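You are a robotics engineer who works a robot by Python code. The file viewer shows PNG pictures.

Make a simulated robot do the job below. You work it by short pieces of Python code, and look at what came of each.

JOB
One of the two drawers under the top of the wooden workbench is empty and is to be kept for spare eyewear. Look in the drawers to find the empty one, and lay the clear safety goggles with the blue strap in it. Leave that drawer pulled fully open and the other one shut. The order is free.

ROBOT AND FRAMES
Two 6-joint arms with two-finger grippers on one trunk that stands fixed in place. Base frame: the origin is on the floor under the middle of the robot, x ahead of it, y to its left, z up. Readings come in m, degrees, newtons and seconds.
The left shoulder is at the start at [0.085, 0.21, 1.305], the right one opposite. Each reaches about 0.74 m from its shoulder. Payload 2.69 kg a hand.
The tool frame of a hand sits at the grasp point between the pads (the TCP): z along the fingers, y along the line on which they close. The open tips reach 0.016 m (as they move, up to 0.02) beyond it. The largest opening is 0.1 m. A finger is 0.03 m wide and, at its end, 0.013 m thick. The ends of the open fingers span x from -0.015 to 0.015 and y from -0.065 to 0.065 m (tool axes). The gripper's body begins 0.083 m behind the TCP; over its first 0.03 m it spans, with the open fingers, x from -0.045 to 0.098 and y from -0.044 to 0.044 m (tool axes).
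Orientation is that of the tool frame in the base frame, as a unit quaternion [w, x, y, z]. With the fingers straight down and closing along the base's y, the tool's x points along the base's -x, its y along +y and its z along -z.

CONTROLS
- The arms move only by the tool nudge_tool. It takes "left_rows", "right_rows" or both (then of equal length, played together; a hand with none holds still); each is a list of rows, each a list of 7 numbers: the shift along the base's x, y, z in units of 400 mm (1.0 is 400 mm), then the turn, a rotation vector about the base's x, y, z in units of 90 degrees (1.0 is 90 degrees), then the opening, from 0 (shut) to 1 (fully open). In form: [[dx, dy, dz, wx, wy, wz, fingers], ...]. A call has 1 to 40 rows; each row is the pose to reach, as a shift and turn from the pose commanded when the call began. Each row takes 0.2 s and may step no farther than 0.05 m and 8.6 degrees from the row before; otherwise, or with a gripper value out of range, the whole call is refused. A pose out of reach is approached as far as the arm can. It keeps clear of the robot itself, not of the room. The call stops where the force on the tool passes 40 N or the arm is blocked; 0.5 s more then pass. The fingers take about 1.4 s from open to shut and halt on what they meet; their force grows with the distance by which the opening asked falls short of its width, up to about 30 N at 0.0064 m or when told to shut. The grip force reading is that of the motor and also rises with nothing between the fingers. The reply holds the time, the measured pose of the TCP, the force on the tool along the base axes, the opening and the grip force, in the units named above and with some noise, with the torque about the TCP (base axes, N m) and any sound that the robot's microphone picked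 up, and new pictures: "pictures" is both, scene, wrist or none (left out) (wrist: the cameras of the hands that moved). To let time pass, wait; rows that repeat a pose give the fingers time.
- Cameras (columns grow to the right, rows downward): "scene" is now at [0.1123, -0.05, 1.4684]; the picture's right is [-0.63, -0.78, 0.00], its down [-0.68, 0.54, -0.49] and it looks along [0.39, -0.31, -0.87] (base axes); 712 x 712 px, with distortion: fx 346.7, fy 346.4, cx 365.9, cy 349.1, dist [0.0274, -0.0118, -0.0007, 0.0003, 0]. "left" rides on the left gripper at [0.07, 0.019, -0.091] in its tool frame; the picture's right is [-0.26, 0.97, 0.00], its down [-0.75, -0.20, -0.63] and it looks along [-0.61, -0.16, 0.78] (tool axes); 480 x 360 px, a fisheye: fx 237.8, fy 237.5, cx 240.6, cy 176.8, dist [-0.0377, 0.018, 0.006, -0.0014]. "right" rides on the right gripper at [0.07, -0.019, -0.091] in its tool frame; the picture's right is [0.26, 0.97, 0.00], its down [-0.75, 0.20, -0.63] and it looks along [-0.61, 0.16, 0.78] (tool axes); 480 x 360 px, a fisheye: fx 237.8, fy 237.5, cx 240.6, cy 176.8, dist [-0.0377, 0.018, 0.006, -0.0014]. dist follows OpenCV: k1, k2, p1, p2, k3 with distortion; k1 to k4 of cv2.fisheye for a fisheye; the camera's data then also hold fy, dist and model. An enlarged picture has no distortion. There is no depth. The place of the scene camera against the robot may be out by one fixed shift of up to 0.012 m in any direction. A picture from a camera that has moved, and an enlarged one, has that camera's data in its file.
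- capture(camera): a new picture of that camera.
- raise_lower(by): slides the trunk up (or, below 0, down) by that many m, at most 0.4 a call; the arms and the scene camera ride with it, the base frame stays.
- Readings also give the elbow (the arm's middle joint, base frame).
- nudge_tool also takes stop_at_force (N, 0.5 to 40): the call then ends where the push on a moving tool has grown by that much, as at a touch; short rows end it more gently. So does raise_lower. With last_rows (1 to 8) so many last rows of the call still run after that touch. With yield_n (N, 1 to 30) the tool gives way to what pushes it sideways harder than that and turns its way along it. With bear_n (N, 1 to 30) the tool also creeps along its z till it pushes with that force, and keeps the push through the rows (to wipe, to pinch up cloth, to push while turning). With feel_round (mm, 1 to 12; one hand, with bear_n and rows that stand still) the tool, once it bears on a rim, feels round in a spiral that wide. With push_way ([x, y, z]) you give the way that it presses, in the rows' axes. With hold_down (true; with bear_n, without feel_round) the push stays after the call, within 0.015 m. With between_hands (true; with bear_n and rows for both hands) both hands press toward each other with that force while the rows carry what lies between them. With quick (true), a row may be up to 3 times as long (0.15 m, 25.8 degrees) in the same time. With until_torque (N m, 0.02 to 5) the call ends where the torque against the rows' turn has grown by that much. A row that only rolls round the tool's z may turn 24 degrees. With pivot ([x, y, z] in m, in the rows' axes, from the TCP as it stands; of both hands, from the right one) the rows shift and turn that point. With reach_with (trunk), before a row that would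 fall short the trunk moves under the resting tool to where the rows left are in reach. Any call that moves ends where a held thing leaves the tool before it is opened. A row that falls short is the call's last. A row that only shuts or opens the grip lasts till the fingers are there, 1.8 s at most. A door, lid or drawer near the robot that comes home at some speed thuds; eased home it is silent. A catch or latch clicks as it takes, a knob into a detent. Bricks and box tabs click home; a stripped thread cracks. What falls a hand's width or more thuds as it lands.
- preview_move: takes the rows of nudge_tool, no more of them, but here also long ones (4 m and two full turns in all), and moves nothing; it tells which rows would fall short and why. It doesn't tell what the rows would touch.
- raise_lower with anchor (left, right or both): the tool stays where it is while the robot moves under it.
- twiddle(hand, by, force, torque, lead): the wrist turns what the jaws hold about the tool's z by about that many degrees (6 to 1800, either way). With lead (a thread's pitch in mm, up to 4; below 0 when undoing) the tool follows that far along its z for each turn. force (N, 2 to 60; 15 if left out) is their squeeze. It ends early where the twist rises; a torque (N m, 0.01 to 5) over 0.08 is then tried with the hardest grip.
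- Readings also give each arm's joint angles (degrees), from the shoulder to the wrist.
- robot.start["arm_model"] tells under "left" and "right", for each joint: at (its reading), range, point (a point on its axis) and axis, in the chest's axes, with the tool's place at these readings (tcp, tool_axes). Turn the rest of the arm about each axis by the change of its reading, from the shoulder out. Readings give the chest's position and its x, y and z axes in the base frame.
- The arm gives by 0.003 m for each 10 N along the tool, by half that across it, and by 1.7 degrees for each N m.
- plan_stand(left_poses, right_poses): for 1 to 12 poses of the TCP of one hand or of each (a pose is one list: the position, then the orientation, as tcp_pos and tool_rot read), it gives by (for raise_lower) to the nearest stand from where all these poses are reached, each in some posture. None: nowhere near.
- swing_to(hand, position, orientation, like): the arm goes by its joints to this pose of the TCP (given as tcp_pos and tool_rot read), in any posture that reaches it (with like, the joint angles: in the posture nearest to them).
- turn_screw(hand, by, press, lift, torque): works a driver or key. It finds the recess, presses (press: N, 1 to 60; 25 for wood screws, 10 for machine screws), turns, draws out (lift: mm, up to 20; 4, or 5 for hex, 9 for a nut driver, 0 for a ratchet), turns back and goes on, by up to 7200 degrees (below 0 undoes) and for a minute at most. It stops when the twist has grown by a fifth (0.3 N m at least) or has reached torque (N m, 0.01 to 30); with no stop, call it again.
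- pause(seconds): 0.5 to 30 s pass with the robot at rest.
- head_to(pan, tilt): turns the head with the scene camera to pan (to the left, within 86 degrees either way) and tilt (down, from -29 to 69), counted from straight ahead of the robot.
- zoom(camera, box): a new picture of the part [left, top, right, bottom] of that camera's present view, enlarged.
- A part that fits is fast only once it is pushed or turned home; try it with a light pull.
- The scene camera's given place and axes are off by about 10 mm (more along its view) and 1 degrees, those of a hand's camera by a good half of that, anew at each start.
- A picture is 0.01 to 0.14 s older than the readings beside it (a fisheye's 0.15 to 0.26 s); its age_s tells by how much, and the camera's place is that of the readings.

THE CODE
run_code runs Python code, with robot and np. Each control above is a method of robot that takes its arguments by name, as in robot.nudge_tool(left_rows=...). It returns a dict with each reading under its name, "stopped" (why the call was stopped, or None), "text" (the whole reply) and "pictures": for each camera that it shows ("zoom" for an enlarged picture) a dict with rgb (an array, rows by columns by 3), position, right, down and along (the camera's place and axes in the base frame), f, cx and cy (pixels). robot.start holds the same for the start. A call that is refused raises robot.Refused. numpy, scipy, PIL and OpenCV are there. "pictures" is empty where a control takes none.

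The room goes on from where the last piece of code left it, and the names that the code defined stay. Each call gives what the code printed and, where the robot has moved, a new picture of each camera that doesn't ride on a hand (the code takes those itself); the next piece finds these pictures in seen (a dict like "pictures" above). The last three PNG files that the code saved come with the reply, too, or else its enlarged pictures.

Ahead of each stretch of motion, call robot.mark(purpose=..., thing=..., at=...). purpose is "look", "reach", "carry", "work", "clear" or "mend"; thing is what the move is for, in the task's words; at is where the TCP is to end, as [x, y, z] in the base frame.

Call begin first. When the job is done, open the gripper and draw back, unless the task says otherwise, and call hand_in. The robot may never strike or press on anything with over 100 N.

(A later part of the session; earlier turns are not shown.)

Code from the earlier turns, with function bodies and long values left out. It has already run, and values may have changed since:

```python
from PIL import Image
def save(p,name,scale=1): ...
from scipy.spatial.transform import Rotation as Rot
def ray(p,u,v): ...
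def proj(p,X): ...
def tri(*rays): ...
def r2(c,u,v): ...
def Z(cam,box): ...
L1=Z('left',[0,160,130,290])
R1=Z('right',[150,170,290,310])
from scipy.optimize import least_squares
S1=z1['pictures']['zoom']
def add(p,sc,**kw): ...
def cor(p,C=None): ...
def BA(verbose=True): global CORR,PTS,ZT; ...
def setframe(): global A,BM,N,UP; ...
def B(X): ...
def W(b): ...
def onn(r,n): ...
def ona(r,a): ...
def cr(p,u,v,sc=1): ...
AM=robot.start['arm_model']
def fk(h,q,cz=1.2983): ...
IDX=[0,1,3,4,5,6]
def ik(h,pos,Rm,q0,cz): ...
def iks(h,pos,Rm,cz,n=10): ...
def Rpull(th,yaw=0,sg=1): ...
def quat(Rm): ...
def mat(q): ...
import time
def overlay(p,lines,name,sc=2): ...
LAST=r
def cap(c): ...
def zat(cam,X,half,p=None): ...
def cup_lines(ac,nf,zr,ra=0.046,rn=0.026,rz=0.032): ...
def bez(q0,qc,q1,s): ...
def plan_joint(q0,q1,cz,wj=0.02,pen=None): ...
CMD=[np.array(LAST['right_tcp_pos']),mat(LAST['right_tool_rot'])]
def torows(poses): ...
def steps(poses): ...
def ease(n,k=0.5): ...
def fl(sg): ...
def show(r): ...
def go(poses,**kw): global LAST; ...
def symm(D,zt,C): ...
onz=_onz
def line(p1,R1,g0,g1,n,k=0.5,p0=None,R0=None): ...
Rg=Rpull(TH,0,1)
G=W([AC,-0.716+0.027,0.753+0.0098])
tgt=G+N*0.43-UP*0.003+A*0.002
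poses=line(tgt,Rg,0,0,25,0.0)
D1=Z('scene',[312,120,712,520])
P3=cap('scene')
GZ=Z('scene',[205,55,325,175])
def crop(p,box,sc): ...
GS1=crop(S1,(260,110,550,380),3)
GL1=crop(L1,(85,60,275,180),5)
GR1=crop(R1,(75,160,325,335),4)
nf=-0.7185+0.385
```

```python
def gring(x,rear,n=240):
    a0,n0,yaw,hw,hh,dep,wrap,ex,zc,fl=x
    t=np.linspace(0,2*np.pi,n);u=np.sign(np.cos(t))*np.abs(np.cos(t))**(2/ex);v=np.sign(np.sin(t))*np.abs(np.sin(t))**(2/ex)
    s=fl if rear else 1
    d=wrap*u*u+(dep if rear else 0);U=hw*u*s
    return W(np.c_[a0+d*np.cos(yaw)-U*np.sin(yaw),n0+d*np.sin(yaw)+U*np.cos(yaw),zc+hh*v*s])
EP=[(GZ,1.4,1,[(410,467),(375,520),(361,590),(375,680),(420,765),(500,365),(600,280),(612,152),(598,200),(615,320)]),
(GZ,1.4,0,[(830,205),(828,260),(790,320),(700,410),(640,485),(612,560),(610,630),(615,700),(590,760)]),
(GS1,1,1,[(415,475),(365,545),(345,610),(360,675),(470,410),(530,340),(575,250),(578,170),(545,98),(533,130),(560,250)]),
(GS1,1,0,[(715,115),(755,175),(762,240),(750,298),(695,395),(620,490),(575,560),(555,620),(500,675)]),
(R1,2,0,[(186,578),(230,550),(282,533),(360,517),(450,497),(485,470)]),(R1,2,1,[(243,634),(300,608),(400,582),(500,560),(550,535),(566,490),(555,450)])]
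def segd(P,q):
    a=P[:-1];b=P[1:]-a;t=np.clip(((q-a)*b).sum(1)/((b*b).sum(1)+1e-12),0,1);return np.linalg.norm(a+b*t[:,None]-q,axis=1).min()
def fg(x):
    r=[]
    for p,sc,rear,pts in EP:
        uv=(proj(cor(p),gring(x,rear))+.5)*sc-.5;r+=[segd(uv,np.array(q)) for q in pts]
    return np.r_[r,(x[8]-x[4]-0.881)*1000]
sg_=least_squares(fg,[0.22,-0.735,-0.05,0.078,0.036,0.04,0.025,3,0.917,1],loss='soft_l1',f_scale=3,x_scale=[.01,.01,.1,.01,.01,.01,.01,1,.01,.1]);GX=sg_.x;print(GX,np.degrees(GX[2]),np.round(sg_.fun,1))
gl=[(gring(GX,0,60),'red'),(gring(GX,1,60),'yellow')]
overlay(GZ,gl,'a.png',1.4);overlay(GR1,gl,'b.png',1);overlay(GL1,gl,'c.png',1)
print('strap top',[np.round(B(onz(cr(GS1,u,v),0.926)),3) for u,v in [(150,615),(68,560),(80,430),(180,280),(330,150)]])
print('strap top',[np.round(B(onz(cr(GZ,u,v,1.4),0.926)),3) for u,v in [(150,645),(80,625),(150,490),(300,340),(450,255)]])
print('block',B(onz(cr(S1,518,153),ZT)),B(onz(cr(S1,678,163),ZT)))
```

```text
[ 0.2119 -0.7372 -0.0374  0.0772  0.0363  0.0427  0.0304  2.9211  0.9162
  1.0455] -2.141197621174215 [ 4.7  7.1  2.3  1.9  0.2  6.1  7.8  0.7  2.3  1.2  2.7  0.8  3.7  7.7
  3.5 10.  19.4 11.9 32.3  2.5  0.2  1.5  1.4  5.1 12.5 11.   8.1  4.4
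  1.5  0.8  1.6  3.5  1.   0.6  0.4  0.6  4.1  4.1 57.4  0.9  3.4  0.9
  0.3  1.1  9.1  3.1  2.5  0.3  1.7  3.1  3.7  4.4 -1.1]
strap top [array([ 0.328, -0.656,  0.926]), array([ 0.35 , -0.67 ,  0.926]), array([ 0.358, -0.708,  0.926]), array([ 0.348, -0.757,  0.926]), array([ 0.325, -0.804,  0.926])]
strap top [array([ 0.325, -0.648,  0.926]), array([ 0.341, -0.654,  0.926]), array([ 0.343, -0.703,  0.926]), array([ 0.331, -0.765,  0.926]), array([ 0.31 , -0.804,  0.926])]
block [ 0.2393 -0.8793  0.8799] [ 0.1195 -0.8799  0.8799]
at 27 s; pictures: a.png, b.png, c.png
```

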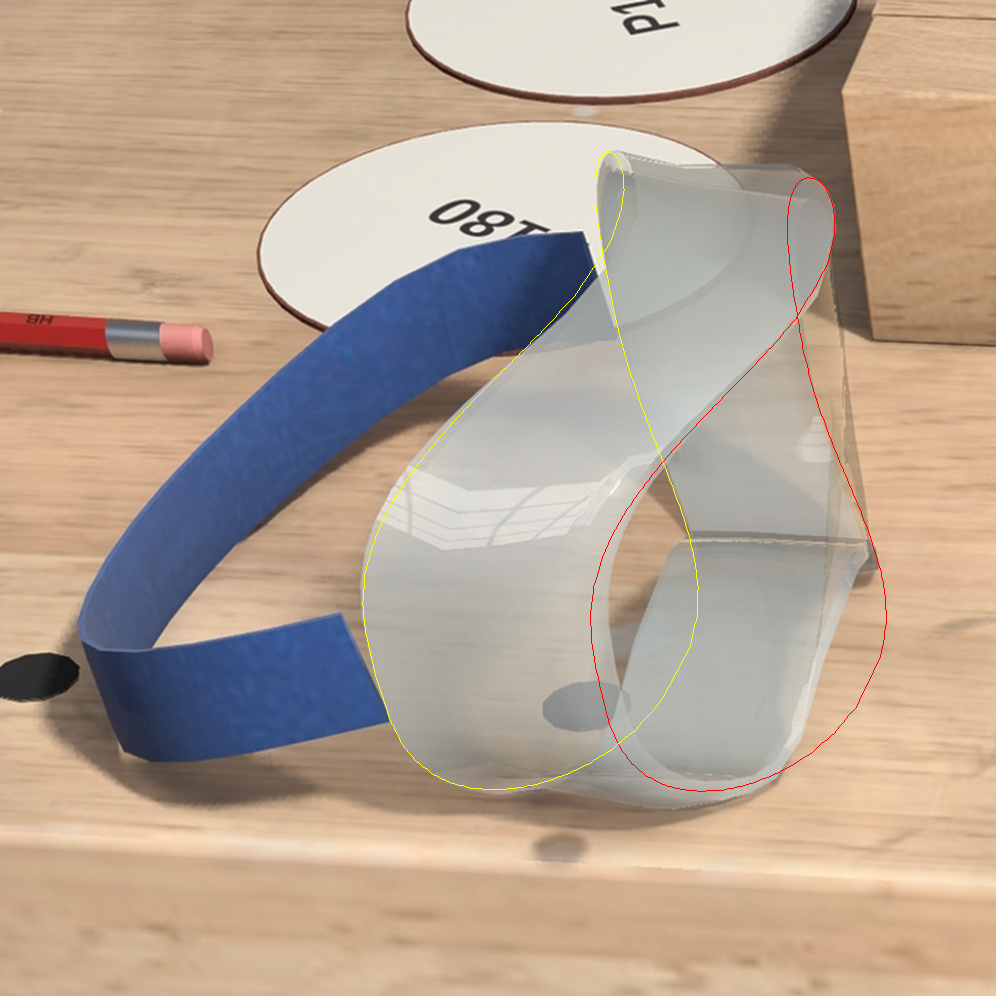

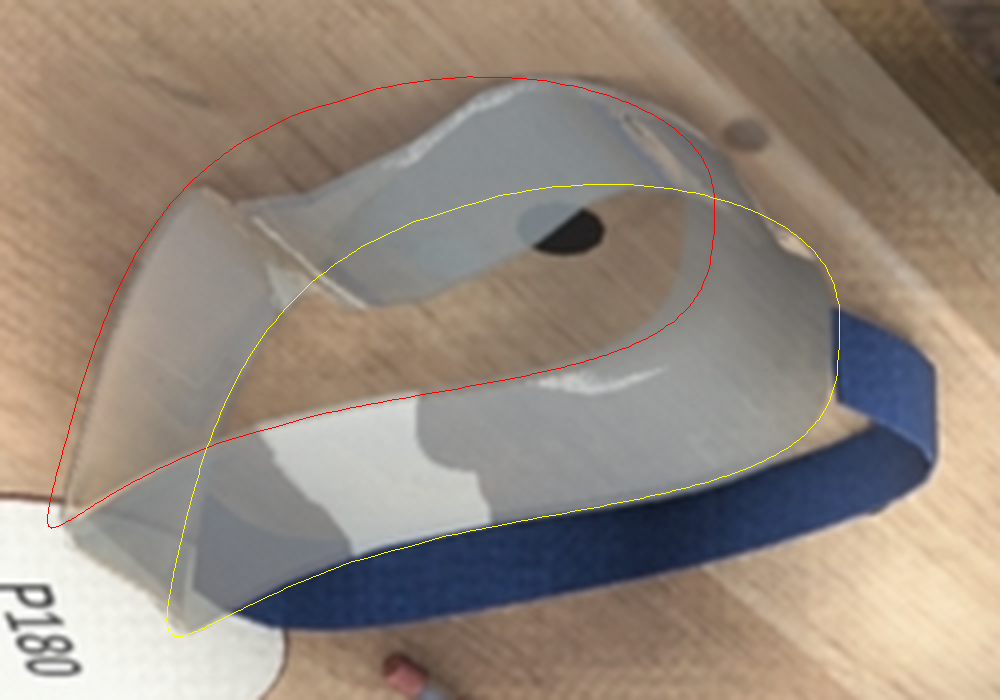

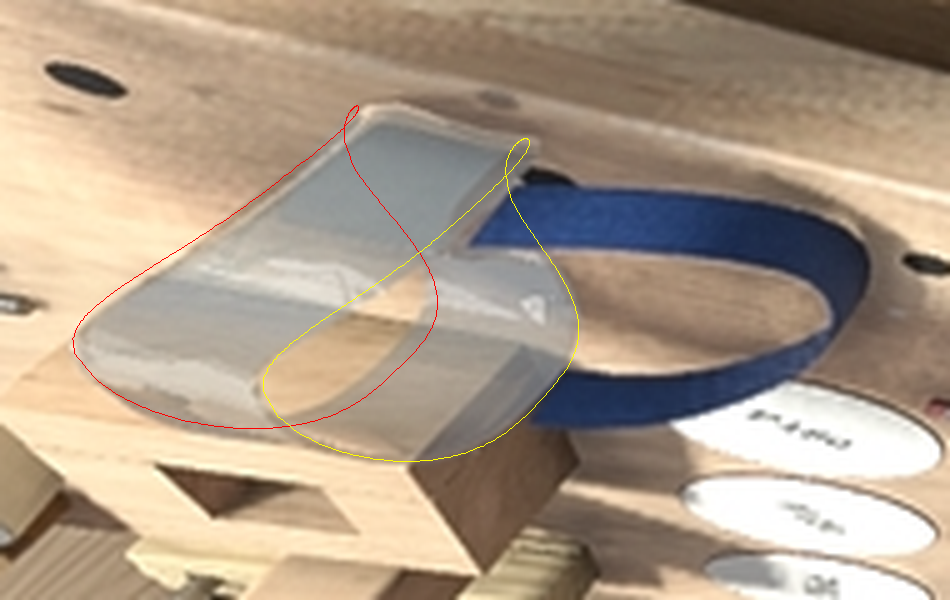

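```python
def Rgr(ph,yaw,sg):
    ph=np.radians(ph);Rz=Rot.from_rotvec(UP*np.radians(yaw));n=Rz.apply(N);a=Rz.apply(A)
    z=-n*np.cos(ph)-UP*np.sin(ph);y=sg*a;return np.array([np.cross(y,z),y,z]).T
GG=W([0.235,-0.730,0.936])
for cz_ in (1.13,1.2):
  for sg in (1,-1):
    R_=Rgr(48,3,sg)
    for q in iks('right',GG,R_,cz_,n=16):
        print(cz_,sg,'camx',np.round(B(R_[:,0]),2),np.round(q),'elbow',np.round(B(fk('right',q,cz_)[2][3]),2))
        for (pa,pn,yw) in ((0.0,-0.53,3),(-0.05,-0.53,-15),(-0.02,-0.53,20)):
            qq=q
            for p_,R2_,g in line(W([pa,pn,0.96]),Rgr(48,yw,sg),0,0,4,p0=GG,R0=R_)+[(W([pa,pn,z]),Rgr(48,yw,sg),0) for z in (0.9,0.84,0.776)]:
                qq,e=ik('right',p_,R2_,qq,cz_)
            print('      place',pa,pn,yw,np.round(qq),round(e,3),'elbow',np.round(fk('right',qq,cz_)[2][3],2))
```

```text
1.13 1 camx [-0.04  0.74 -0.67] [ 60.  14.   0.  46. -15. -77.  48.] elbow [ 0.08 -0.41  1.02]
      place 0.0 -0.53 3 [ -8.   3.   0. 120. -23. -79.  38.] 0.0 elbow [ 0.06 -0.23  0.84]
      place -0.05 -0.53 -15 [ -9.   6.   0. 118. -29. -87.  55.] 0.0 elbow [ 0.05 -0.24  0.84]
      place -0.02 -0.53 20 [-17.  16.   0. 126.  -4. -72.  30.] 0.0 elbow [ 0.01 -0.29  0.86]
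1.13 -1 camx [ 0.04 -0.74  0.67] [  60.   14.    0.   46.  -15.  -77. -132.] elbow [ 0.08 -0.41  1.02]
      place 0.0 -0.53 3 [  -8.    3.    0.  120.  -23.  -79. -142.] 0.0 elbow [ 0.06 -0.23  0.84]
      place -0.05 -0.53 -15 [  -9.    6.    0.  118.  -29.  -87. -125.] 0.0 elbow [ 0.05 -0.24  0.84]
      place -0.02 -0.53 20 [ -17.   16.    0.  126.   -4.  -72. -150.] 0.0 elbow [ 0.01 -0.29  0.86]
1.2 1 camx [-0.04  0.74 -0.67] [ 57.  12.   0.  36. -18. -65.  54.] elbow [ 0.08 -0.4   1.08]
      place 0.0 -0.53 3 [-11.   2.   0. 104. -27. -62.  45.] 0.0 elbow [ 0.04 -0.22  0.91]
      place -0.05 -0.53 -15 [-11.   4.   0. 103. -32. -71.  63.] 0.0 elbow [ 0.04 -0.23  0.91]
      place -0.02 -0.53 20 [-18.  11.   0. 110.  -8. -55.  29.] 0.0 elbow [ 0.   -0.27  0.92]
1.2 -1 camx [ 0.04 -0.74  0.67] [  57.   12.    0.   36.  -18.  -65. -126.] elbow [ 0.08 -0.4   1.08]
      place 0.0 -0.53 3 [ -11.    2.    0.  104.  -27.  -62. -135.] 0.0 elbow [ 0.04 -0.22  0.91]
      place -0.05 -0.53 -15 [ -11.    4.    0.  103.  -32.  -71. -117.] 0.0 elbow [ 0.04 -0.23  0.91]
      place -0.02 -0.53 20 [ -18.   11.    0.  110.   -8.  -55. -151.] 0.0 elbow [ 0.   -0.27  0.92]
at 27 s; pictures: none, as the robot has not moved
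```

```python
BOXES={'front':([-0.456,-0.353,0.705],[0.171,-0.332,0.828]),'lside':([0.153,-0.78,0.705],[0.171,-0.34,0.828]),'rside':([-0.462,-0.78,0.705],[-0.445,-0.34,0.828]),
'floor':([-0.456,-0.78,0.70],[0.171,-0.34,0.72]),'top':([-0.62,-1.35,0.828],[0.97,-0.661,0.88]),'cup':([-0.19,-0.335,0.752],[-0.098,-0.304,0.786]),
'block':([0.119,-1.0,0.88],[0.24,-0.879,0.95]),'board':([-0.31,-0.84,0.88],[-0.05,-0.69,0.91])}
def spheres(q,cz,w=0.05):
    p,R,pts=fk('right',q,cz);S=[]
    for sg in (1,-1):
        for s in np.linspace(0,1,4):
            for x in (-0.008,0.008): S.append((p+R@(np.array([x,sg*(w/2+0.0065),0.013])*(1-s)+s*np.array([x,sg*0.033,-0.075])),0.007+0.005*s,'finger'))
    S+= [(p+R@[0,0.022,-0.1],0.03,'body'),(p+R@[0,-0.022,-0.1],0.03,'body'),(p+R@[-0.025,0,-0.11],0.028,'body'),(p+R@[0.078,-0.02,-0.1],0.024,'cam'),(p+R@[0,0,-0.14],0.04,'wr'),(pts[5],0.045,'wrist')]
    q2=np.array(q,float);q2[5]=0;q2[6]=AM['right']['at'][6]
    ax6=np.cross(fk('right',q2,cz)[1][:,2],fk('right',q2+[0,0,0,0,0,90,0],cz)[1][:,2]);d5=fk('right',q2,cz)[1][:,2]
    end=pts[4]+d5*((pts[5]-pts[4])@d5)
    S+=[(pts[4]+(end-pts[4])*s,0.045,'fore') for s in np.linspace(-0.3,1,6)]+[(pts[1]+(pts[3]-pts[1])*s,0.06,'upper') for s in (0.5,0.75,1)]
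    return S
def clear(q,cz,w=0.05,skip=()):
    best=(9,)
    for c,rad,nm in spheres(q,cz,w):
        b=B(c)
        for k,(lo,hi) in BOXES.items():
            if k in skip: continue
            d=np.linalg.norm(np.maximum(0,np.maximum(np.array(lo)-b,b-np.array(hi))))-rad
            if d<best[0]: best=(round(float(d),3),nm,k)
    return best
cz=LAST['chest position'][2];qn=np.array(LAST['right_joint angles'])
p0,R0=CMD[0].copy(),CMD[1].copy();print(B(p0),np.degrees(Rot.from_matrix(R0@Rg.T).as_rotvec()),fk('right',qn,cz)[0]-p0)
zt=R0[:,2]
st1=[(p0+N*0.0005,R0,0.2),(p0+N*0.0005,R0,0.2),(p0-zt*0.003,R0,0.24),(p0-zt*0.011,R0,0.28),(p0-zt*0.022,R0,0.3)]
wr=p0-zt*(0.022+0.205)
for yw,bk in ((2,0.008),(6,0.012),(12,0.012),(18,0.012),(22,0.012),(24,0.012)):
    Rz=Rot.from_rotvec(UP*np.radians(yw)).as_matrix();R_=Rz@R0
    st1.append((wr-zt*bk-A*0.0005*yw+R_[:,2]*0.205,R_,0.3))
q=qn
for p,R_,g in st1:
    q,e=ik('right',p,R_,q,cz);print(np.round(B(p),3),np.round(q),round(e,4),clear(q,cz,g/10))
print(steps(st1),robot.preview_move(right_rows=torows(st1))['text'])
CZ2=1.22
print([clear(q,c,0.03) for c in np.linspace(cz,CZ2,6)])
PH=50;RG=Rgr(PH,2,-1);PRE=GG-0.085*RG[:,2]+UP*0.01
qa=q;qb,e=ik('right',PRE,RG,[50,10,0,55,-18,-80,-130],CZ2);print(qb,e,ik('right',GG,RG,qb,CZ2))
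qc=plan_joint(qa,qb,CZ2,wj=0.012)
for s in np.linspace(0,1,13):
    q=bez(qa,qc,qb,s);p,R_,pts=fk('right',q,CZ2);print(round(s,2),np.round(q),'tcpB',np.round(B(p),2),'z',np.round(B(R_[:,2]),2),'wrist',np.round(pts[5],2),'elb',np.round(pts[3],2),clear(q,CZ2,0.03+0.06*s))
```

```text
[-0.1462 -0.3026  0.7591] [ 0.0306  0.1104 -0.0678] [0.0008 0.0011 0.0018]
[-0.146 -0.302  0.759] [ -58.   -1.    0.   93. -150.  -81. -103.] 0.0 (-0.007, 'finger', 'cup')
[-0.146 -0.302  0.759] [ -58.   -1.    0.   93. -150.  -81. -103.] 0.0 (-0.007, 'finger', 'cup')
[-0.146 -0.3    0.758] [ -58.   -1.    0.   93. -150.  -82. -103.] 0.0 (-0.006, 'finger', 'cup')
[-0.146 -0.293  0.754] [ -59.   -2.    0.   91. -151.  -83. -102.] 0.0 (0.002, 'finger', 'cup')
[-0.146 -0.283  0.749] [ -59.   -3.    0.   89. -152.  -85. -100.] 0.0 (0.009, 'finger', 'cup')
[-0.141 -0.276  0.745] [ -59.   -3.    0.   88. -155.  -86.  -99.] 0.0 (0.014, 'finger', 'cup')
[-0.13  -0.272  0.743] [ -59.   -3.    0.   88. -158.  -86.  -96.] 0.0 (0.017, 'finger', 'cup')
[-0.114 -0.269  0.743] [ -59.   -2.    0.   89. -162.  -84.  -93.] 0.0 (0.018, 'finger', 'cup')
[-0.099 -0.264  0.743] [ -58.   -0.    0.   88. -164.  -85.  -91.] 0.0138 (0.018, 'finger', 'cup')
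[-0.089 -0.259  0.743] [ -57.    1.    0.   87. -164.  -85.  -89.] 0.0282 (0.017, 'finger', 'cup')
[-0.084 -0.257  0.743] [ -56.    2.    0.   87. -164.  -86.  -88.] 0.0356 (0.017, 'finger', 'cup')
(np.float64(0.01608395949743651), np.float64(5.999999999999998)) right hand would fall short: row 9, 10, 11 (row 9: joint 4 at its end (1 is at the shoulder); short by 0.013 m and 5.0 degrees; no clear posture reaches the last pose from here; it does with the tool turned by [-13.0, 5.0, 27.0] degrees about the base axes; with reach_with the robot looks for a place from which the rows are in reach)
[(0.017, 'finger', 'cup'), (-0.003, 'finger', 'cup'), (0.012, 'finger', 'cup'), (0.028, 'finger', 'front'), (0.055, 'finger', 'front'), (0.082, 'finger', 'front')]
[  52.2319    8.5784    0.       64.2243  -18.8919  -88.7896 -131.4871] 1.0346793143937649e-10 (array([  60.3769,   11.8414,    0.    ,   25.8554,  -18.1273,  -59.5186,
       -123.1887]), np.float64(1.940252347731885e-09))
0.0 [ -56.    2.    0.   87. -164.  -86.  -88.] tcpB [-0.11 -0.28  0.93] z [ 0.27 -0.82  0.5 ] wrist [-0.04 -0.19  0.83] elb [-0.16 -0.19  1.04] (0.082, 'finger', 'front')
0.08 [ -46.   -3.    0.   86. -159.  -82.  -94.] tcpB [-0.07 -0.32  0.93] z [ 0.1  -0.83  0.54] wrist [ 0.04 -0.17  0.82] elb [-0.12 -0.18  1.  ] (0.05, 'finger', 'front')
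0.17 [ -36.   -7.    0.   85. -153.  -80.  -99.] tcpB [-0.04 -0.36  0.93] z [-0.06 -0.84  0.54] wrist [ 0.12 -0.15  0.82] elb [-0.07 -0.16  0.97] (0.026, 'body', 'front')
0.25 [ -27.  -11.    0.   84. -145.  -78. -103.] tcpB [-0.01 -0.4   0.94] z [-0.21 -0.85  0.49] wrist [ 0.18 -0.14  0.84] elb [-0.03 -0.15  0.95] (0.019, 'body', 'front')
0.33 [ -17.  -13.    0.   83. -136.  -76. -108.] tcpB [ 0.02 -0.44  0.95] z [-0.32 -0.86  0.4 ] wrist [ 0.24 -0.13  0.87] elb [ 0.02 -0.15  0.94] (0.021, 'fore', 'front')
0.42 [  -8.  -14.    0.   81. -126.  -76. -112.] tcpB [ 0.04 -0.47  0.96] z [-0.4  -0.87  0.28] wrist [ 0.29 -0.12  0.9 ] elb [ 0.06 -0.15  0.94] (-0.004, 'fore', 'front')
0.5 [   1.  -14.    0.   79. -115.  -76. -115.] tcpB [ 0.07 -0.5   0.96] z [-0.44 -0.89  0.14] wrist [ 0.34 -0.12  0.93] elb [ 0.1  -0.14  0.94] (0.004, 'fore', 'front')
0.58 [  10.  -12.    0.   77. -102.  -76. -119.] tcpB [ 0.09 -0.54  0.96] z [-0.44 -0.9  -0.01] wrist [ 0.38 -0.12  0.97] elb [ 0.14 -0.15  0.95] (0.037, 'fore', 'front')
0.67 [  19.  -10.    0.   75.  -88.  -77. -122.] tcpB [ 0.12 -0.57  0.97] z [-0.4  -0.9  -0.18] wrist [ 0.42 -0.13  1.  ] elb [ 0.18 -0.15  0.96] (0.068, 'fore', 'front')
0.75 [  27.   -7.    0.   73.  -73.  -79. -125.] tcpB [ 0.15 -0.6   0.97] z [-0.32 -0.88 -0.34] wrist [ 0.45 -0.14  1.04] elb [ 0.22 -0.16  0.98] (0.069, 'finger', 'top')
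0.83 [  36.   -3.    0.   70.  -56.  -82. -127.] tcpB [ 0.18 -0.63  0.98] z [-0.23 -0.84 -0.49] wrist [ 0.49 -0.16  1.08] elb [ 0.26 -0.18  1.  ] (0.067, 'finger', 'top')
0.92 [  44.    2.    0.   67.  -38.  -85. -130.] tcpB [ 0.21 -0.66  0.99] z [-0.11 -0.76 -0.64] wrist [ 0.52 -0.19  1.12] elb [ 0.3  -0.19  1.03] (0.082, 'finger', 'top')
1.0 [  52.    9.    0.   64.  -19.  -89. -131.] tcpB [ 0.23 -0.68  1.01] z [ 0.02 -0.64 -0.77] wrist [ 0.55 -0.22  1.17] elb [ 0.33 -0.21  1.07] (0.109, 'finger', 'top')
at 27 s; pictures: scene
```

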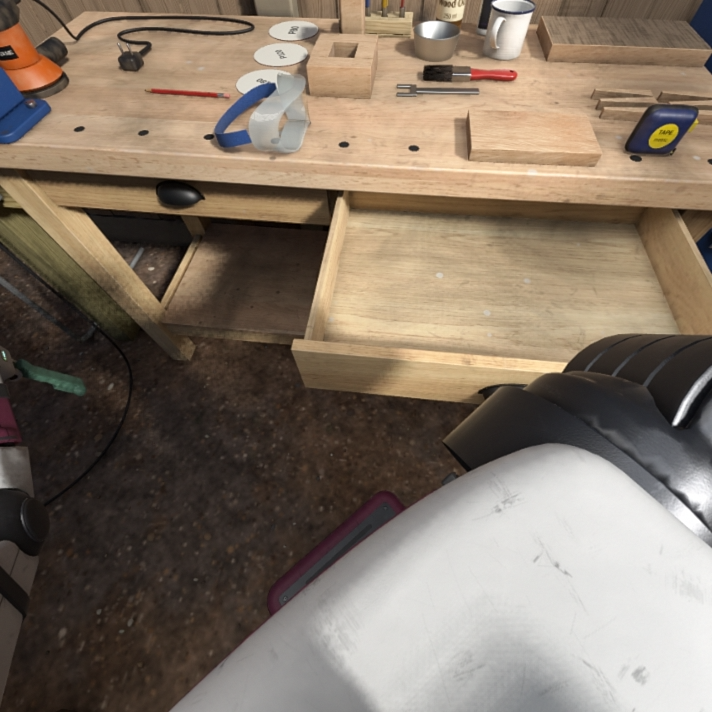

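```python
st1=[(p0+N*0.0005,R0,0.2),(p0+N*0.0005,R0,0.2),(p0-zt*0.003,R0,0.24),(p0-zt*0.011,R0,0.28),(p0-zt*0.023,R0,0.28),(p0-zt*0.037,R0,0.28),(p0-zt*0.049,R0,0.28),(p0-zt*0.055,R0,0.28)]
q=qn
for p,R_,g in st1:
    q,e=ik('right',p,R_,q,cz);print(np.round(B(p),3),np.round(q),round(e,4),clear(q,cz,g/10))
print(steps(st1),robot.preview_move(right_rows=torows(st1))['text'])
print(min([clear(q,c,0.028) for c in np.linspace(cz,CZ2,30)]))
qa=q
def bez3(q0,c1,c2,q1,s): return (1-s)**3*q0+3*s*(1-s)**2*c1+3*s*s*(1-s)*c2+s**3*q1
def plan3(q0,q1,cz,wj=0.012,margin=0.055):
    ss=np.linspace(0,1,13);rg=np.array(AM['right']['range'])
    def ctl(x):
        c1=q0+(q1-q0)/3;c2=q0+2*(q1-q0)/3;c1[IDX]+=x[:6]*30;c2[IDX]+=x[6:]*30;return c1,c2
    def res(x):
        c1,c2=ctl(x);Q=np.array([bez3(q0,c1,c2,q1,s) for s in ss]);F=[fk('right',q,cz) for q in Q];P=np.array([f[0] for f in F])
        r=list(np.diff(P,axis=0).ravel())
        for i in range(12): r+=list(0.1*Rot.from_matrix(F[i+1][1]@F[i][1].T).as_rotvec())
        r+=list((np.sqrt(wj)*np.radians(np.diff(Q,axis=0))*np.array([1,1,0,1,.5,.5,.5])).ravel())
        for q in Q[1:-1]:
            d=9
            for c,rad,nm in spheres(q,cz,0.06):
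                b=B(c)
                for k in ('front','top','cup','lside'):
                    lo,hi=BOXES[k];d=min(d,np.linalg.norm(np.maximum(0,np.maximum(np.array(lo)-b,b-np.array(hi))))-rad)
            r.append(6*max(0,margin-d));r.append(0.01*max(0,min(q0[1],0)-q[1]))
            r+=list(0.02*np.maximum(0,np.maximum(rg[IDX,0]+5-q[IDX],q[IDX]-rg[IDX,1]+5)))
        return np.array(r)
    s=least_squares(res,np.array([0,.5,.8,0,0,0,0,.5,.8,0,0,0.]),max_nfev=15);return ctl(s.x)
t=time.time();c1,c2=plan3(qa,qb,CZ2);print(time.time()-t)
for s in np.linspace(0,1,17):
    q=bez3(qa,c1,c2,qb,s);p,R_,pts=fk('right',q,CZ2);print(round(s,2),np.round(q),'tcpB',np.round(B(p),2),'z',np.round(B(R_[:,2]),2),'wrist',np.round(pts[5],2),'elb',np.round(pts[3],2),clear(q,CZ2,0.03+0.06*s))
```

```text
[-0.146 -0.302  0.759] [ -58.   -1.    0.   93. -150.  -81. -103.] 0.0 (-0.007, 'finger', 'cup')
[-0.146 -0.302  0.759] [ -58.   -1.    0.   93. -150.  -81. -103.] 0.0 (-0.007, 'finger', 'cup')
[-0.146 -0.3    0.758] [ -58.   -1.    0.   93. -150.  -82. -103.] 0.0 (-0.006, 'finger', 'cup')
[-0.146 -0.293  0.754] [ -59.   -2.    0.   91. -151.  -83. -102.] 0.0 (0.002, 'finger', 'cup')
[-0.146 -0.282  0.748] [ -59.   -3.    0.   89. -152.  -85. -100.] 0.0 (0.009, 'finger', 'cup')
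[-0.146 -0.27   0.742] [ -59.   -4.    0.   86. -154.  -88.  -99.] 0.0 (0.019, 'finger', 'cup')
[-0.146 -0.259  0.736] [ -59.   -5.    0.   83. -155.  -90.  -98.] 0.0 (0.03, 'finger', 'cup')
[-0.146 -0.254  0.733] [ -59.   -5.    0.   82. -155.  -91.  -97.] 0.0 (0.035, 'finger', 'cup')
(np.float64(0.01399999999999998), np.float64(0.0)) right hand would fall short: row 7, 8 (row 7: the arm would meet the robot's body; short by 0.005 m and 0.0 degrees; the last pose is in reach with the trunk moved by 0.05 m; with reach_with the robot looks for a place from which the rows are in reach)
(0.022, 'finger', 'cup')
2.366419553756714
0.0 [ -59.   -5.    0.   82. -155.  -91.  -97.] tcpB [-0.15 -0.25  0.92] z [-0.   -0.88  0.47] wrist [-0.05 -0.15  0.83] elb [-0.16 -0.15  1.04] (0.093, 'finger', 'front')
0.06 [ -57.   -5.    0.   93. -148.  -77. -101.] tcpB [-0.14 -0.31  0.93] z [-0.09 -0.91  0.39] wrist [ 0.   -0.17  0.85] elb [-0.15 -0.16  1.03] (0.069, 'finger', 'front')
0.12 [ -53.   -5.    0.  101. -142.  -66. -105.] tcpB [-0.12 -0.35  0.95] z [-0.14 -0.93  0.33] wrist [ 0.05 -0.18  0.88] elb [-0.14 -0.16  1.02] (0.06, 'finger', 'front')
0.19 [ -49.   -5.    0.  107. -135.  -57. -109.] tcpB [-0.11 -0.39  0.96] z [-0.16 -0.95  0.28] wrist [ 0.09 -0.19  0.9 ] elb [-0.13 -0.16  1.01] (0.061, 'body', 'front')
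0.25 [ -44.   -6.    0.  112. -128.  -52. -114.] tcpB [-0.09 -0.42  0.98] z [-0.17 -0.95  0.25] wrist [ 0.12 -0.19  0.93] elb [-0.11 -0.17  0.99] (0.074, 'fore', 'front')
0.31 [ -37.   -6.    0.  114. -121.  -48. -119.] tcpB [-0.07 -0.45  0.99] z [-0.17 -0.96  0.23] wrist [ 0.15 -0.2   0.95] elb [-0.08 -0.17  0.97] (0.06, 'fore', 'front')
0.38 [ -31.   -6.    0.  114. -114.  -47. -123.] tcpB [-0.05 -0.47  1.01] z [-0.18 -0.96  0.21] wrist [ 0.19 -0.2   0.96] elb [-0.05 -0.18  0.96] (0.053, 'fore', 'front')
0.44 [ -23.   -6.    0.  114. -106.  -47. -127.] tcpB [-0.03 -0.5   1.01] z [-0.19 -0.97  0.17] wrist [ 0.22 -0.2   0.98] elb [-0.02 -0.18  0.95] (0.055, 'fore', 'front')
0.5 [ -15.   -6.    0.  111.  -98.  -49. -131.] tcpB [-0.01 -0.52  1.02] z [-0.19 -0.97  0.12] wrist [ 0.25 -0.2   0.99] elb [ 0.02 -0.18  0.94] (0.064, 'fore', 'front')
0.56 [  -7.   -5.    0.  108.  -90.  -52. -135.] tcpB [ 0.02 -0.55  1.02] z [-0.19 -0.98  0.05] wrist [ 0.29 -0.2   1.01] elb [ 0.06 -0.19  0.93] (0.07, 'fore', 'front')
0.62 [   2.   -4.    0.  103.  -81.  -57. -138.] tcpB [ 0.05 -0.58  1.01] z [-0.18 -0.98 -0.04] wrist [ 0.33 -0.2   1.02] elb [ 0.11 -0.19  0.93] (0.071, 'fore', 'front')
0.69 [  11.   -3.    0.   98.  -72.  -62. -140.] tcpB [ 0.09 -0.6   1.01] z [-0.15 -0.98 -0.15] wrist [ 0.37 -0.2   1.04] elb [ 0.15 -0.19  0.94] (0.072, 'fore', 'front')
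0.75 [  19.   -2.    0.   92.  -63.  -67. -140.] tcpB [ 0.12 -0.62  1.  ] z [-0.12 -0.96 -0.27] wrist [ 0.41 -0.2   1.06] elb [ 0.19 -0.2   0.96] (0.074, 'fore', 'front')
0.81 [  28.   -0.    0.   85.  -53.  -73. -140.] tcpB [ 0.16 -0.64  1.  ] z [-0.08 -0.91 -0.4 ] wrist [ 0.45 -0.2   1.08] elb [ 0.23 -0.2   0.98] (0.09, 'fore', 'front')
0.88 [  37.    2.    0.   78.  -42.  -79. -139.] tcpB [ 0.19 -0.66  1.  ] z [-0.04 -0.85 -0.53] wrist [ 0.48 -0.2   1.11] elb [ 0.27 -0.2   1.  ] (0.092, 'finger', 'top')
0.94 [  45.    5.    0.   71.  -31.  -84. -136.] tcpB [ 0.21 -0.67  1.  ] z [-0.01 -0.76 -0.65] wrist [ 0.52 -0.21  1.14] elb [ 0.3  -0.21  1.03] (0.098, 'finger', 'top')
1.0 [  52.    9.    0.   64.  -19.  -89. -131.] tcpB [ 0.23 -0.68  1.01] z [ 0.02 -0.64 -0.77] wrist [ 0.55 -0.22  1.17] elb [ 0.33 -0.21  1.07] (0.109, 'finger', 'top')
at 27 s; pictures: scene
```

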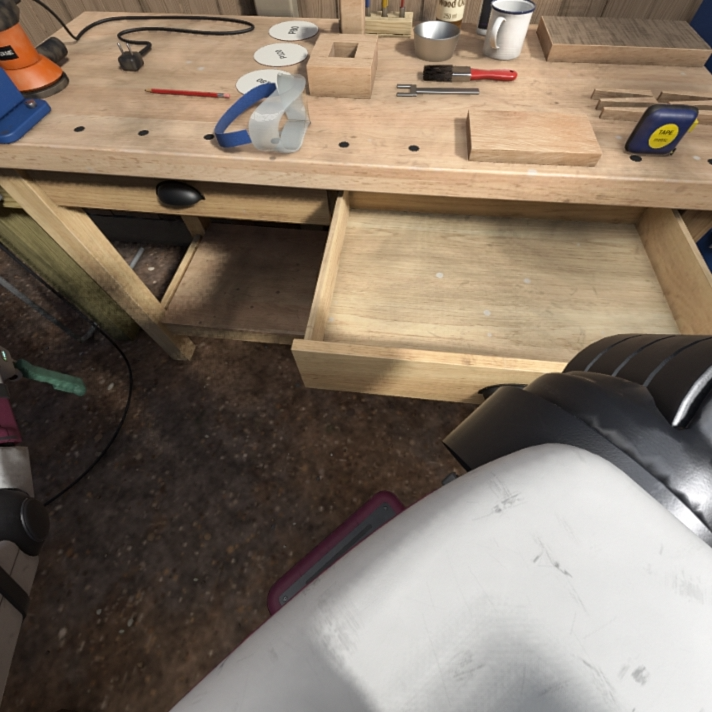

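```python
st1=[(p0+N*0.0005,R0,0.2),(p0+N*0.0005,R0,0.2),(p0-zt*0.003,R0,0.24),(p0-zt*0.011,R0,0.28),(p0-zt*0.023-A*0.002,R0,0.28),(p0-zt*0.036-A*0.011,R0,0.28),(p0-zt*0.046-A*0.023,R0,0.28),(p0-zt*0.05-A*0.03,R0,0.28)]
q=qn
for p,R_,g in st1: q,e=ik('right',p,R_,q,cz)
mc=min([clear(q,c,0.028) for c in np.linspace(cz,CZ2,30)]);pv=robot.preview_move(right_rows=torows(st1))['text'];print(q,mc,pv)
if 'every row is in reach' in pv and mc[0]>0.012:
    robot.mark(purpose='clear',thing='pull of the right drawer',at=[float(x) for x in st1[-1][0]])
    r=go(st1)
    save(cap('right'),'a.png',2)
    if not r['stopped'] and np.linalg.norm(np.array(r['right_tcp_pos'])-st1[-1][0])<0.005 and np.linalg.norm(r['right_force'])<2.5:
        robot.mark(purpose='reach',thing='clear safety goggles with the blue strap',at=[float(x) for x in GG])
        r=robot.raise_lower(by=CZ2-r['chest position'][2]);LAST=r;show(r)
        CMD[:]=[np.array(r['right_tcp_pos']),mat(r['right_tool_rot'])]
        save(cap('right'),'b.png',2)
```

```text
[ -59.8161   -0.7171    0.       80.9243 -150.5085  -92.8546  -95.6519] (0.018, 'finger', 'cup') every row is in reach
stopped: None
t 30.0 tcpB [-0.1747 -0.2587  0.7363] forceB [0.285  0.8478 0.5   ] torqueB [ 0.0212 -0.0213 -0.03  ] w 0.0279 grip 0.0 q [-60.3, -0.9, 0.0, 81.8, -150.7, -92.3, -95.8] chest [0.0018, -0.0002, 1.0275]
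  > right joints allow a turn about the tool's z of: [260.0, -70.0]
stopped: None
t 32.9 tcpB [-0.1743 -0.2596  0.9284] forceB [ 0.4246  0.1403 -0.7   ] torqueB [ 0.0353 -0.0072 -0.01  ] w 0.0279 grip 0.1 q [-60.3, -1.0, 0.0, 82.1, -150.8, -92.1, -95.9] chest [-0.0014, -0.0001, 1.2214]
at 33 s; pictures: scene, a.png, b.png
```

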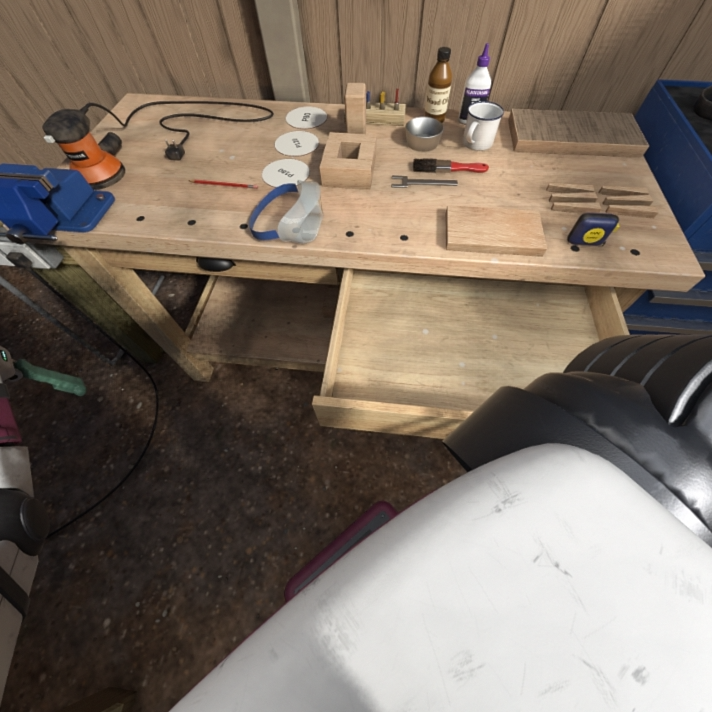

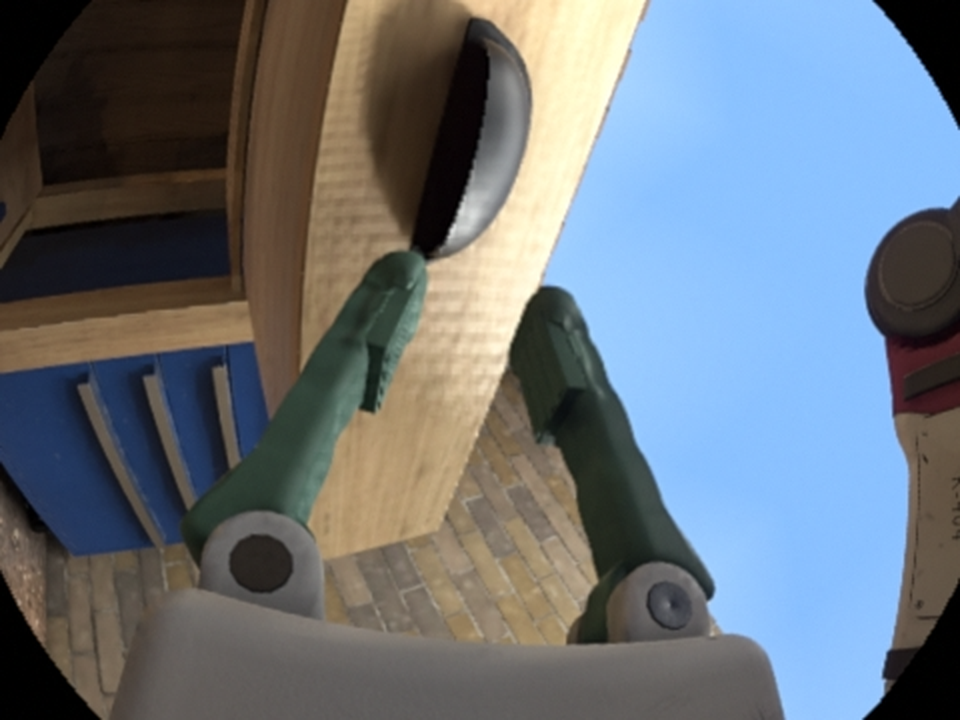

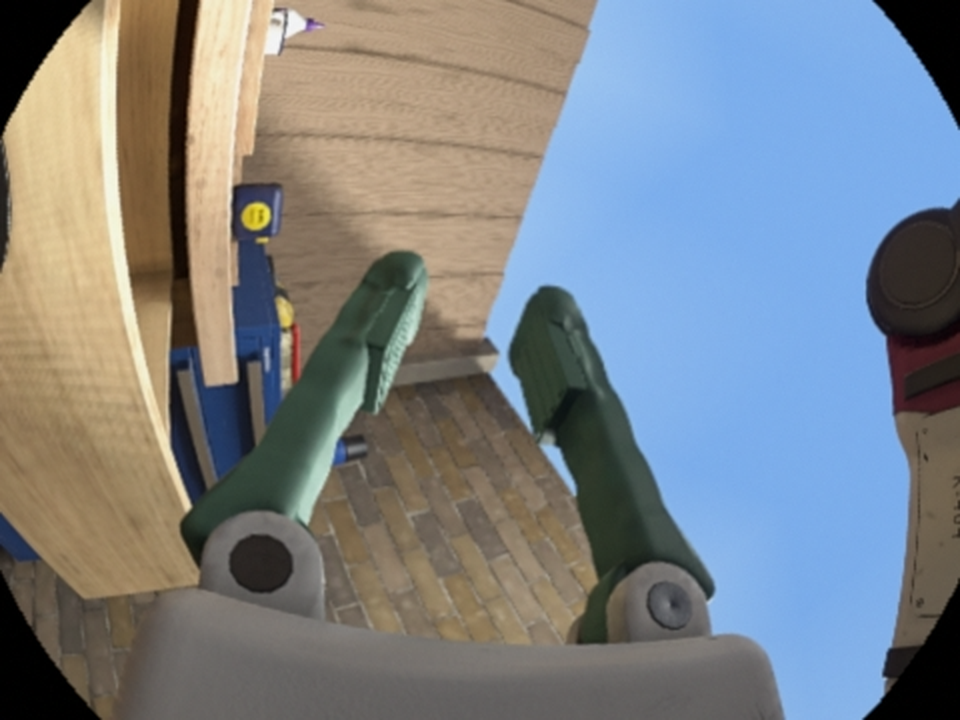

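```python
P4=cap('scene')
DZ=zat('scene',W([0.169,-0.3335,0.79]),40,P4)
fr=W([[0.05,-0.3335,0.827],[0.169,-0.3335,0.827],[0.169,-0.3335,0.708],[0.05,-0.3335,0.708]]);overlay(DZ,[(fr,'red')],'c.png',1)
cz=LAST['chest position'][2];qa=np.array(LAST['right_joint angles'])
qb,e=ik('right',PRE,RG,qb,cz)
c1,c2=plan3(qa,qb,cz)
ss=ease(26,0.6);Q=[bez3(qa,c1,c2,qb,s) for s in ss]
d0=CMD[0]-fk('right',qa,cz)[0]
poses=[(fk('right',q,cz)[0]+d0*(1-s),fk('right',q,cz)[1],0.28+0.57*np.clip((s-0.3)/0.6,0,1)) for q,s in zip(Q,ss)]
mc=min(clear(q,cz,p[2]/10) for q,p in zip(Q,poses));pv=robot.preview_move(right_rows=torows(poses+[(GG,RG,0.85)]))['text'];print(steps(poses),mc,pv)
if 'every row is in reach' in pv and mc[0]>0.04 and steps(poses)[0]<0.05 and steps(poses)[1]<8.6:
    robot.mark(purpose='reach',thing='clear safety goggles with the blue strap',at=[float(x) for x in GG])
    r=go(poses)
    P5=cap('right');overlay(P5,gl,'a.png')
    G5=zat('right',W([0.25,-0.737,0.92]),110,P5);overlay(G5,gl,'b.png')
```

```text
(np.float64(0.034037085515970254), np.float64(5.9416392954034984)) (0.053, 'fore', 'front') every row is in reach
stopped: None
t 38.5 tcpB [ 0.2334 -0.6744  1.0126] forceB [-0.3523  0.4959 -0.5   ] torqueB [-0.0072 -0.0353  0.03  ] w 0.0844 grip 0.2 q [52.3, 8.5, 0.0, 64.5, -19.0, -89.2, -131.4] chest [-0.0014, -0.0001, 1.2214]
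  > right joints allow a turn about the tool's z of: [300.0, -40.0]
at 39 s; pictures: scene, c.png, a.png, b.png
```

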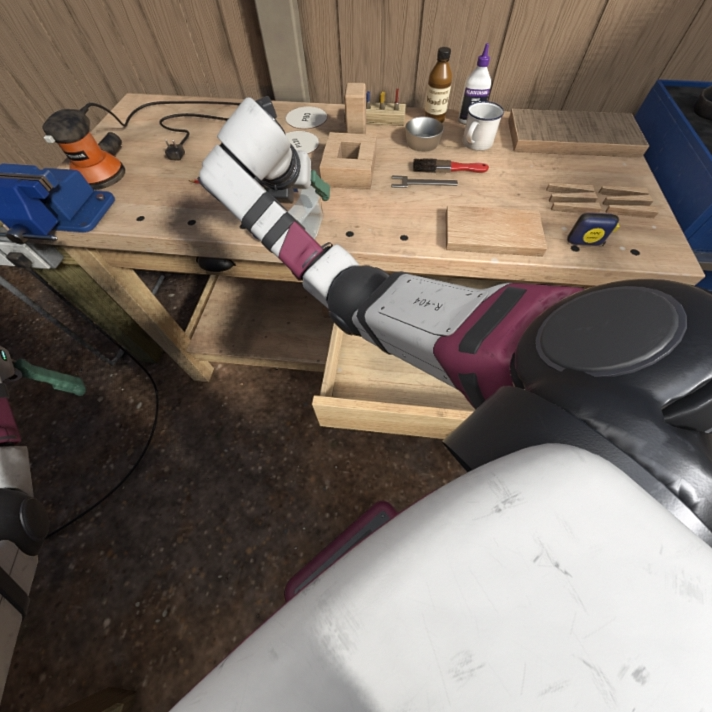

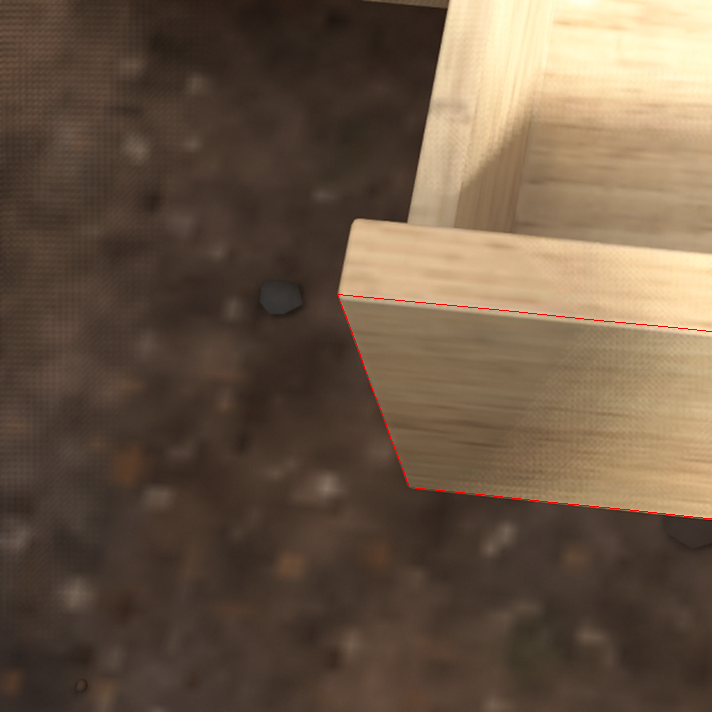

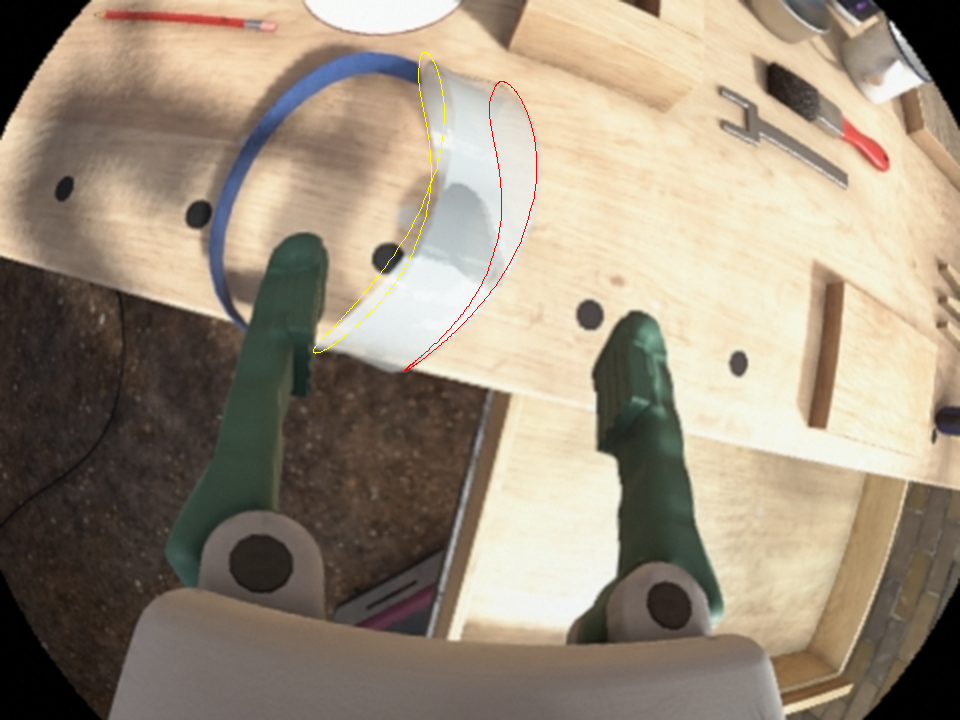

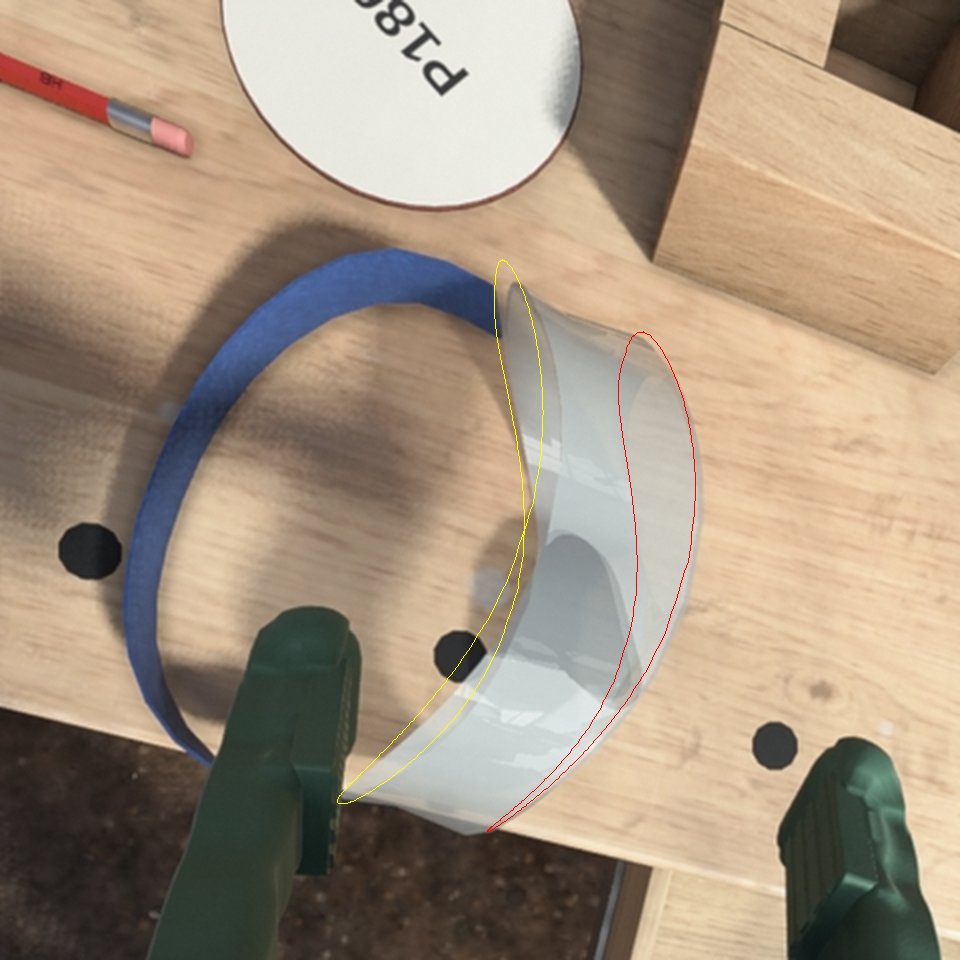

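```python
DZ2=Z('right',[235,180,405,350]);save(DZ2,'c.png',2)
GG=W([0.2325,-0.733,0.941])
robot.mark(purpose='reach',thing='clear safety goggles with the blue strap',at=[float(x) for x in GG])
r=go(line(GG,RG,0.85,0.78,8,0.8))
if not r['stopped'] and np.linalg.norm(r['right_force'])<2.5:
    r=go([(GG,RG,0.36),(GG,RG,0.36)])
G6=Z('right',[110,30,370,290]);overlay(G6,gl,'a.png');save(cap('right'),'b.png',2)
```

```text
stopped: None
t 40.7 tcpB [ 0.2328 -0.7308  0.9422] forceB [ 0.7766 -0.497  -0.6   ] torqueB [ 0.007  -0.0212  0.01  ] w 0.0774 grip 0.1 q [59.7, 12.3, 0.0, 28.8, -17.4, -61.6, -124.4] chest [-0.0015, 0.0, 1.2214]
  > right joints allow a turn about the tool's z of: [290.0, -40.0]
stopped: None
t 42.3 tcpB [ 0.2325 -0.732   0.9424] forceB [0.9201 0.3512 0.3   ] torqueB [0.0284 0.0282 0.    ] w 0.0457 grip 25.2 q [59.4, 12.3, 0.0, 29.4, -17.3, -62.0, -124.6] chest [-0.0015, 0.0001, 1.2214]
  > right joints allow a turn about the tool's z of: [290.0, -40.0]
at 42 s; pictures: scene, c.png, a.png, b.png
```

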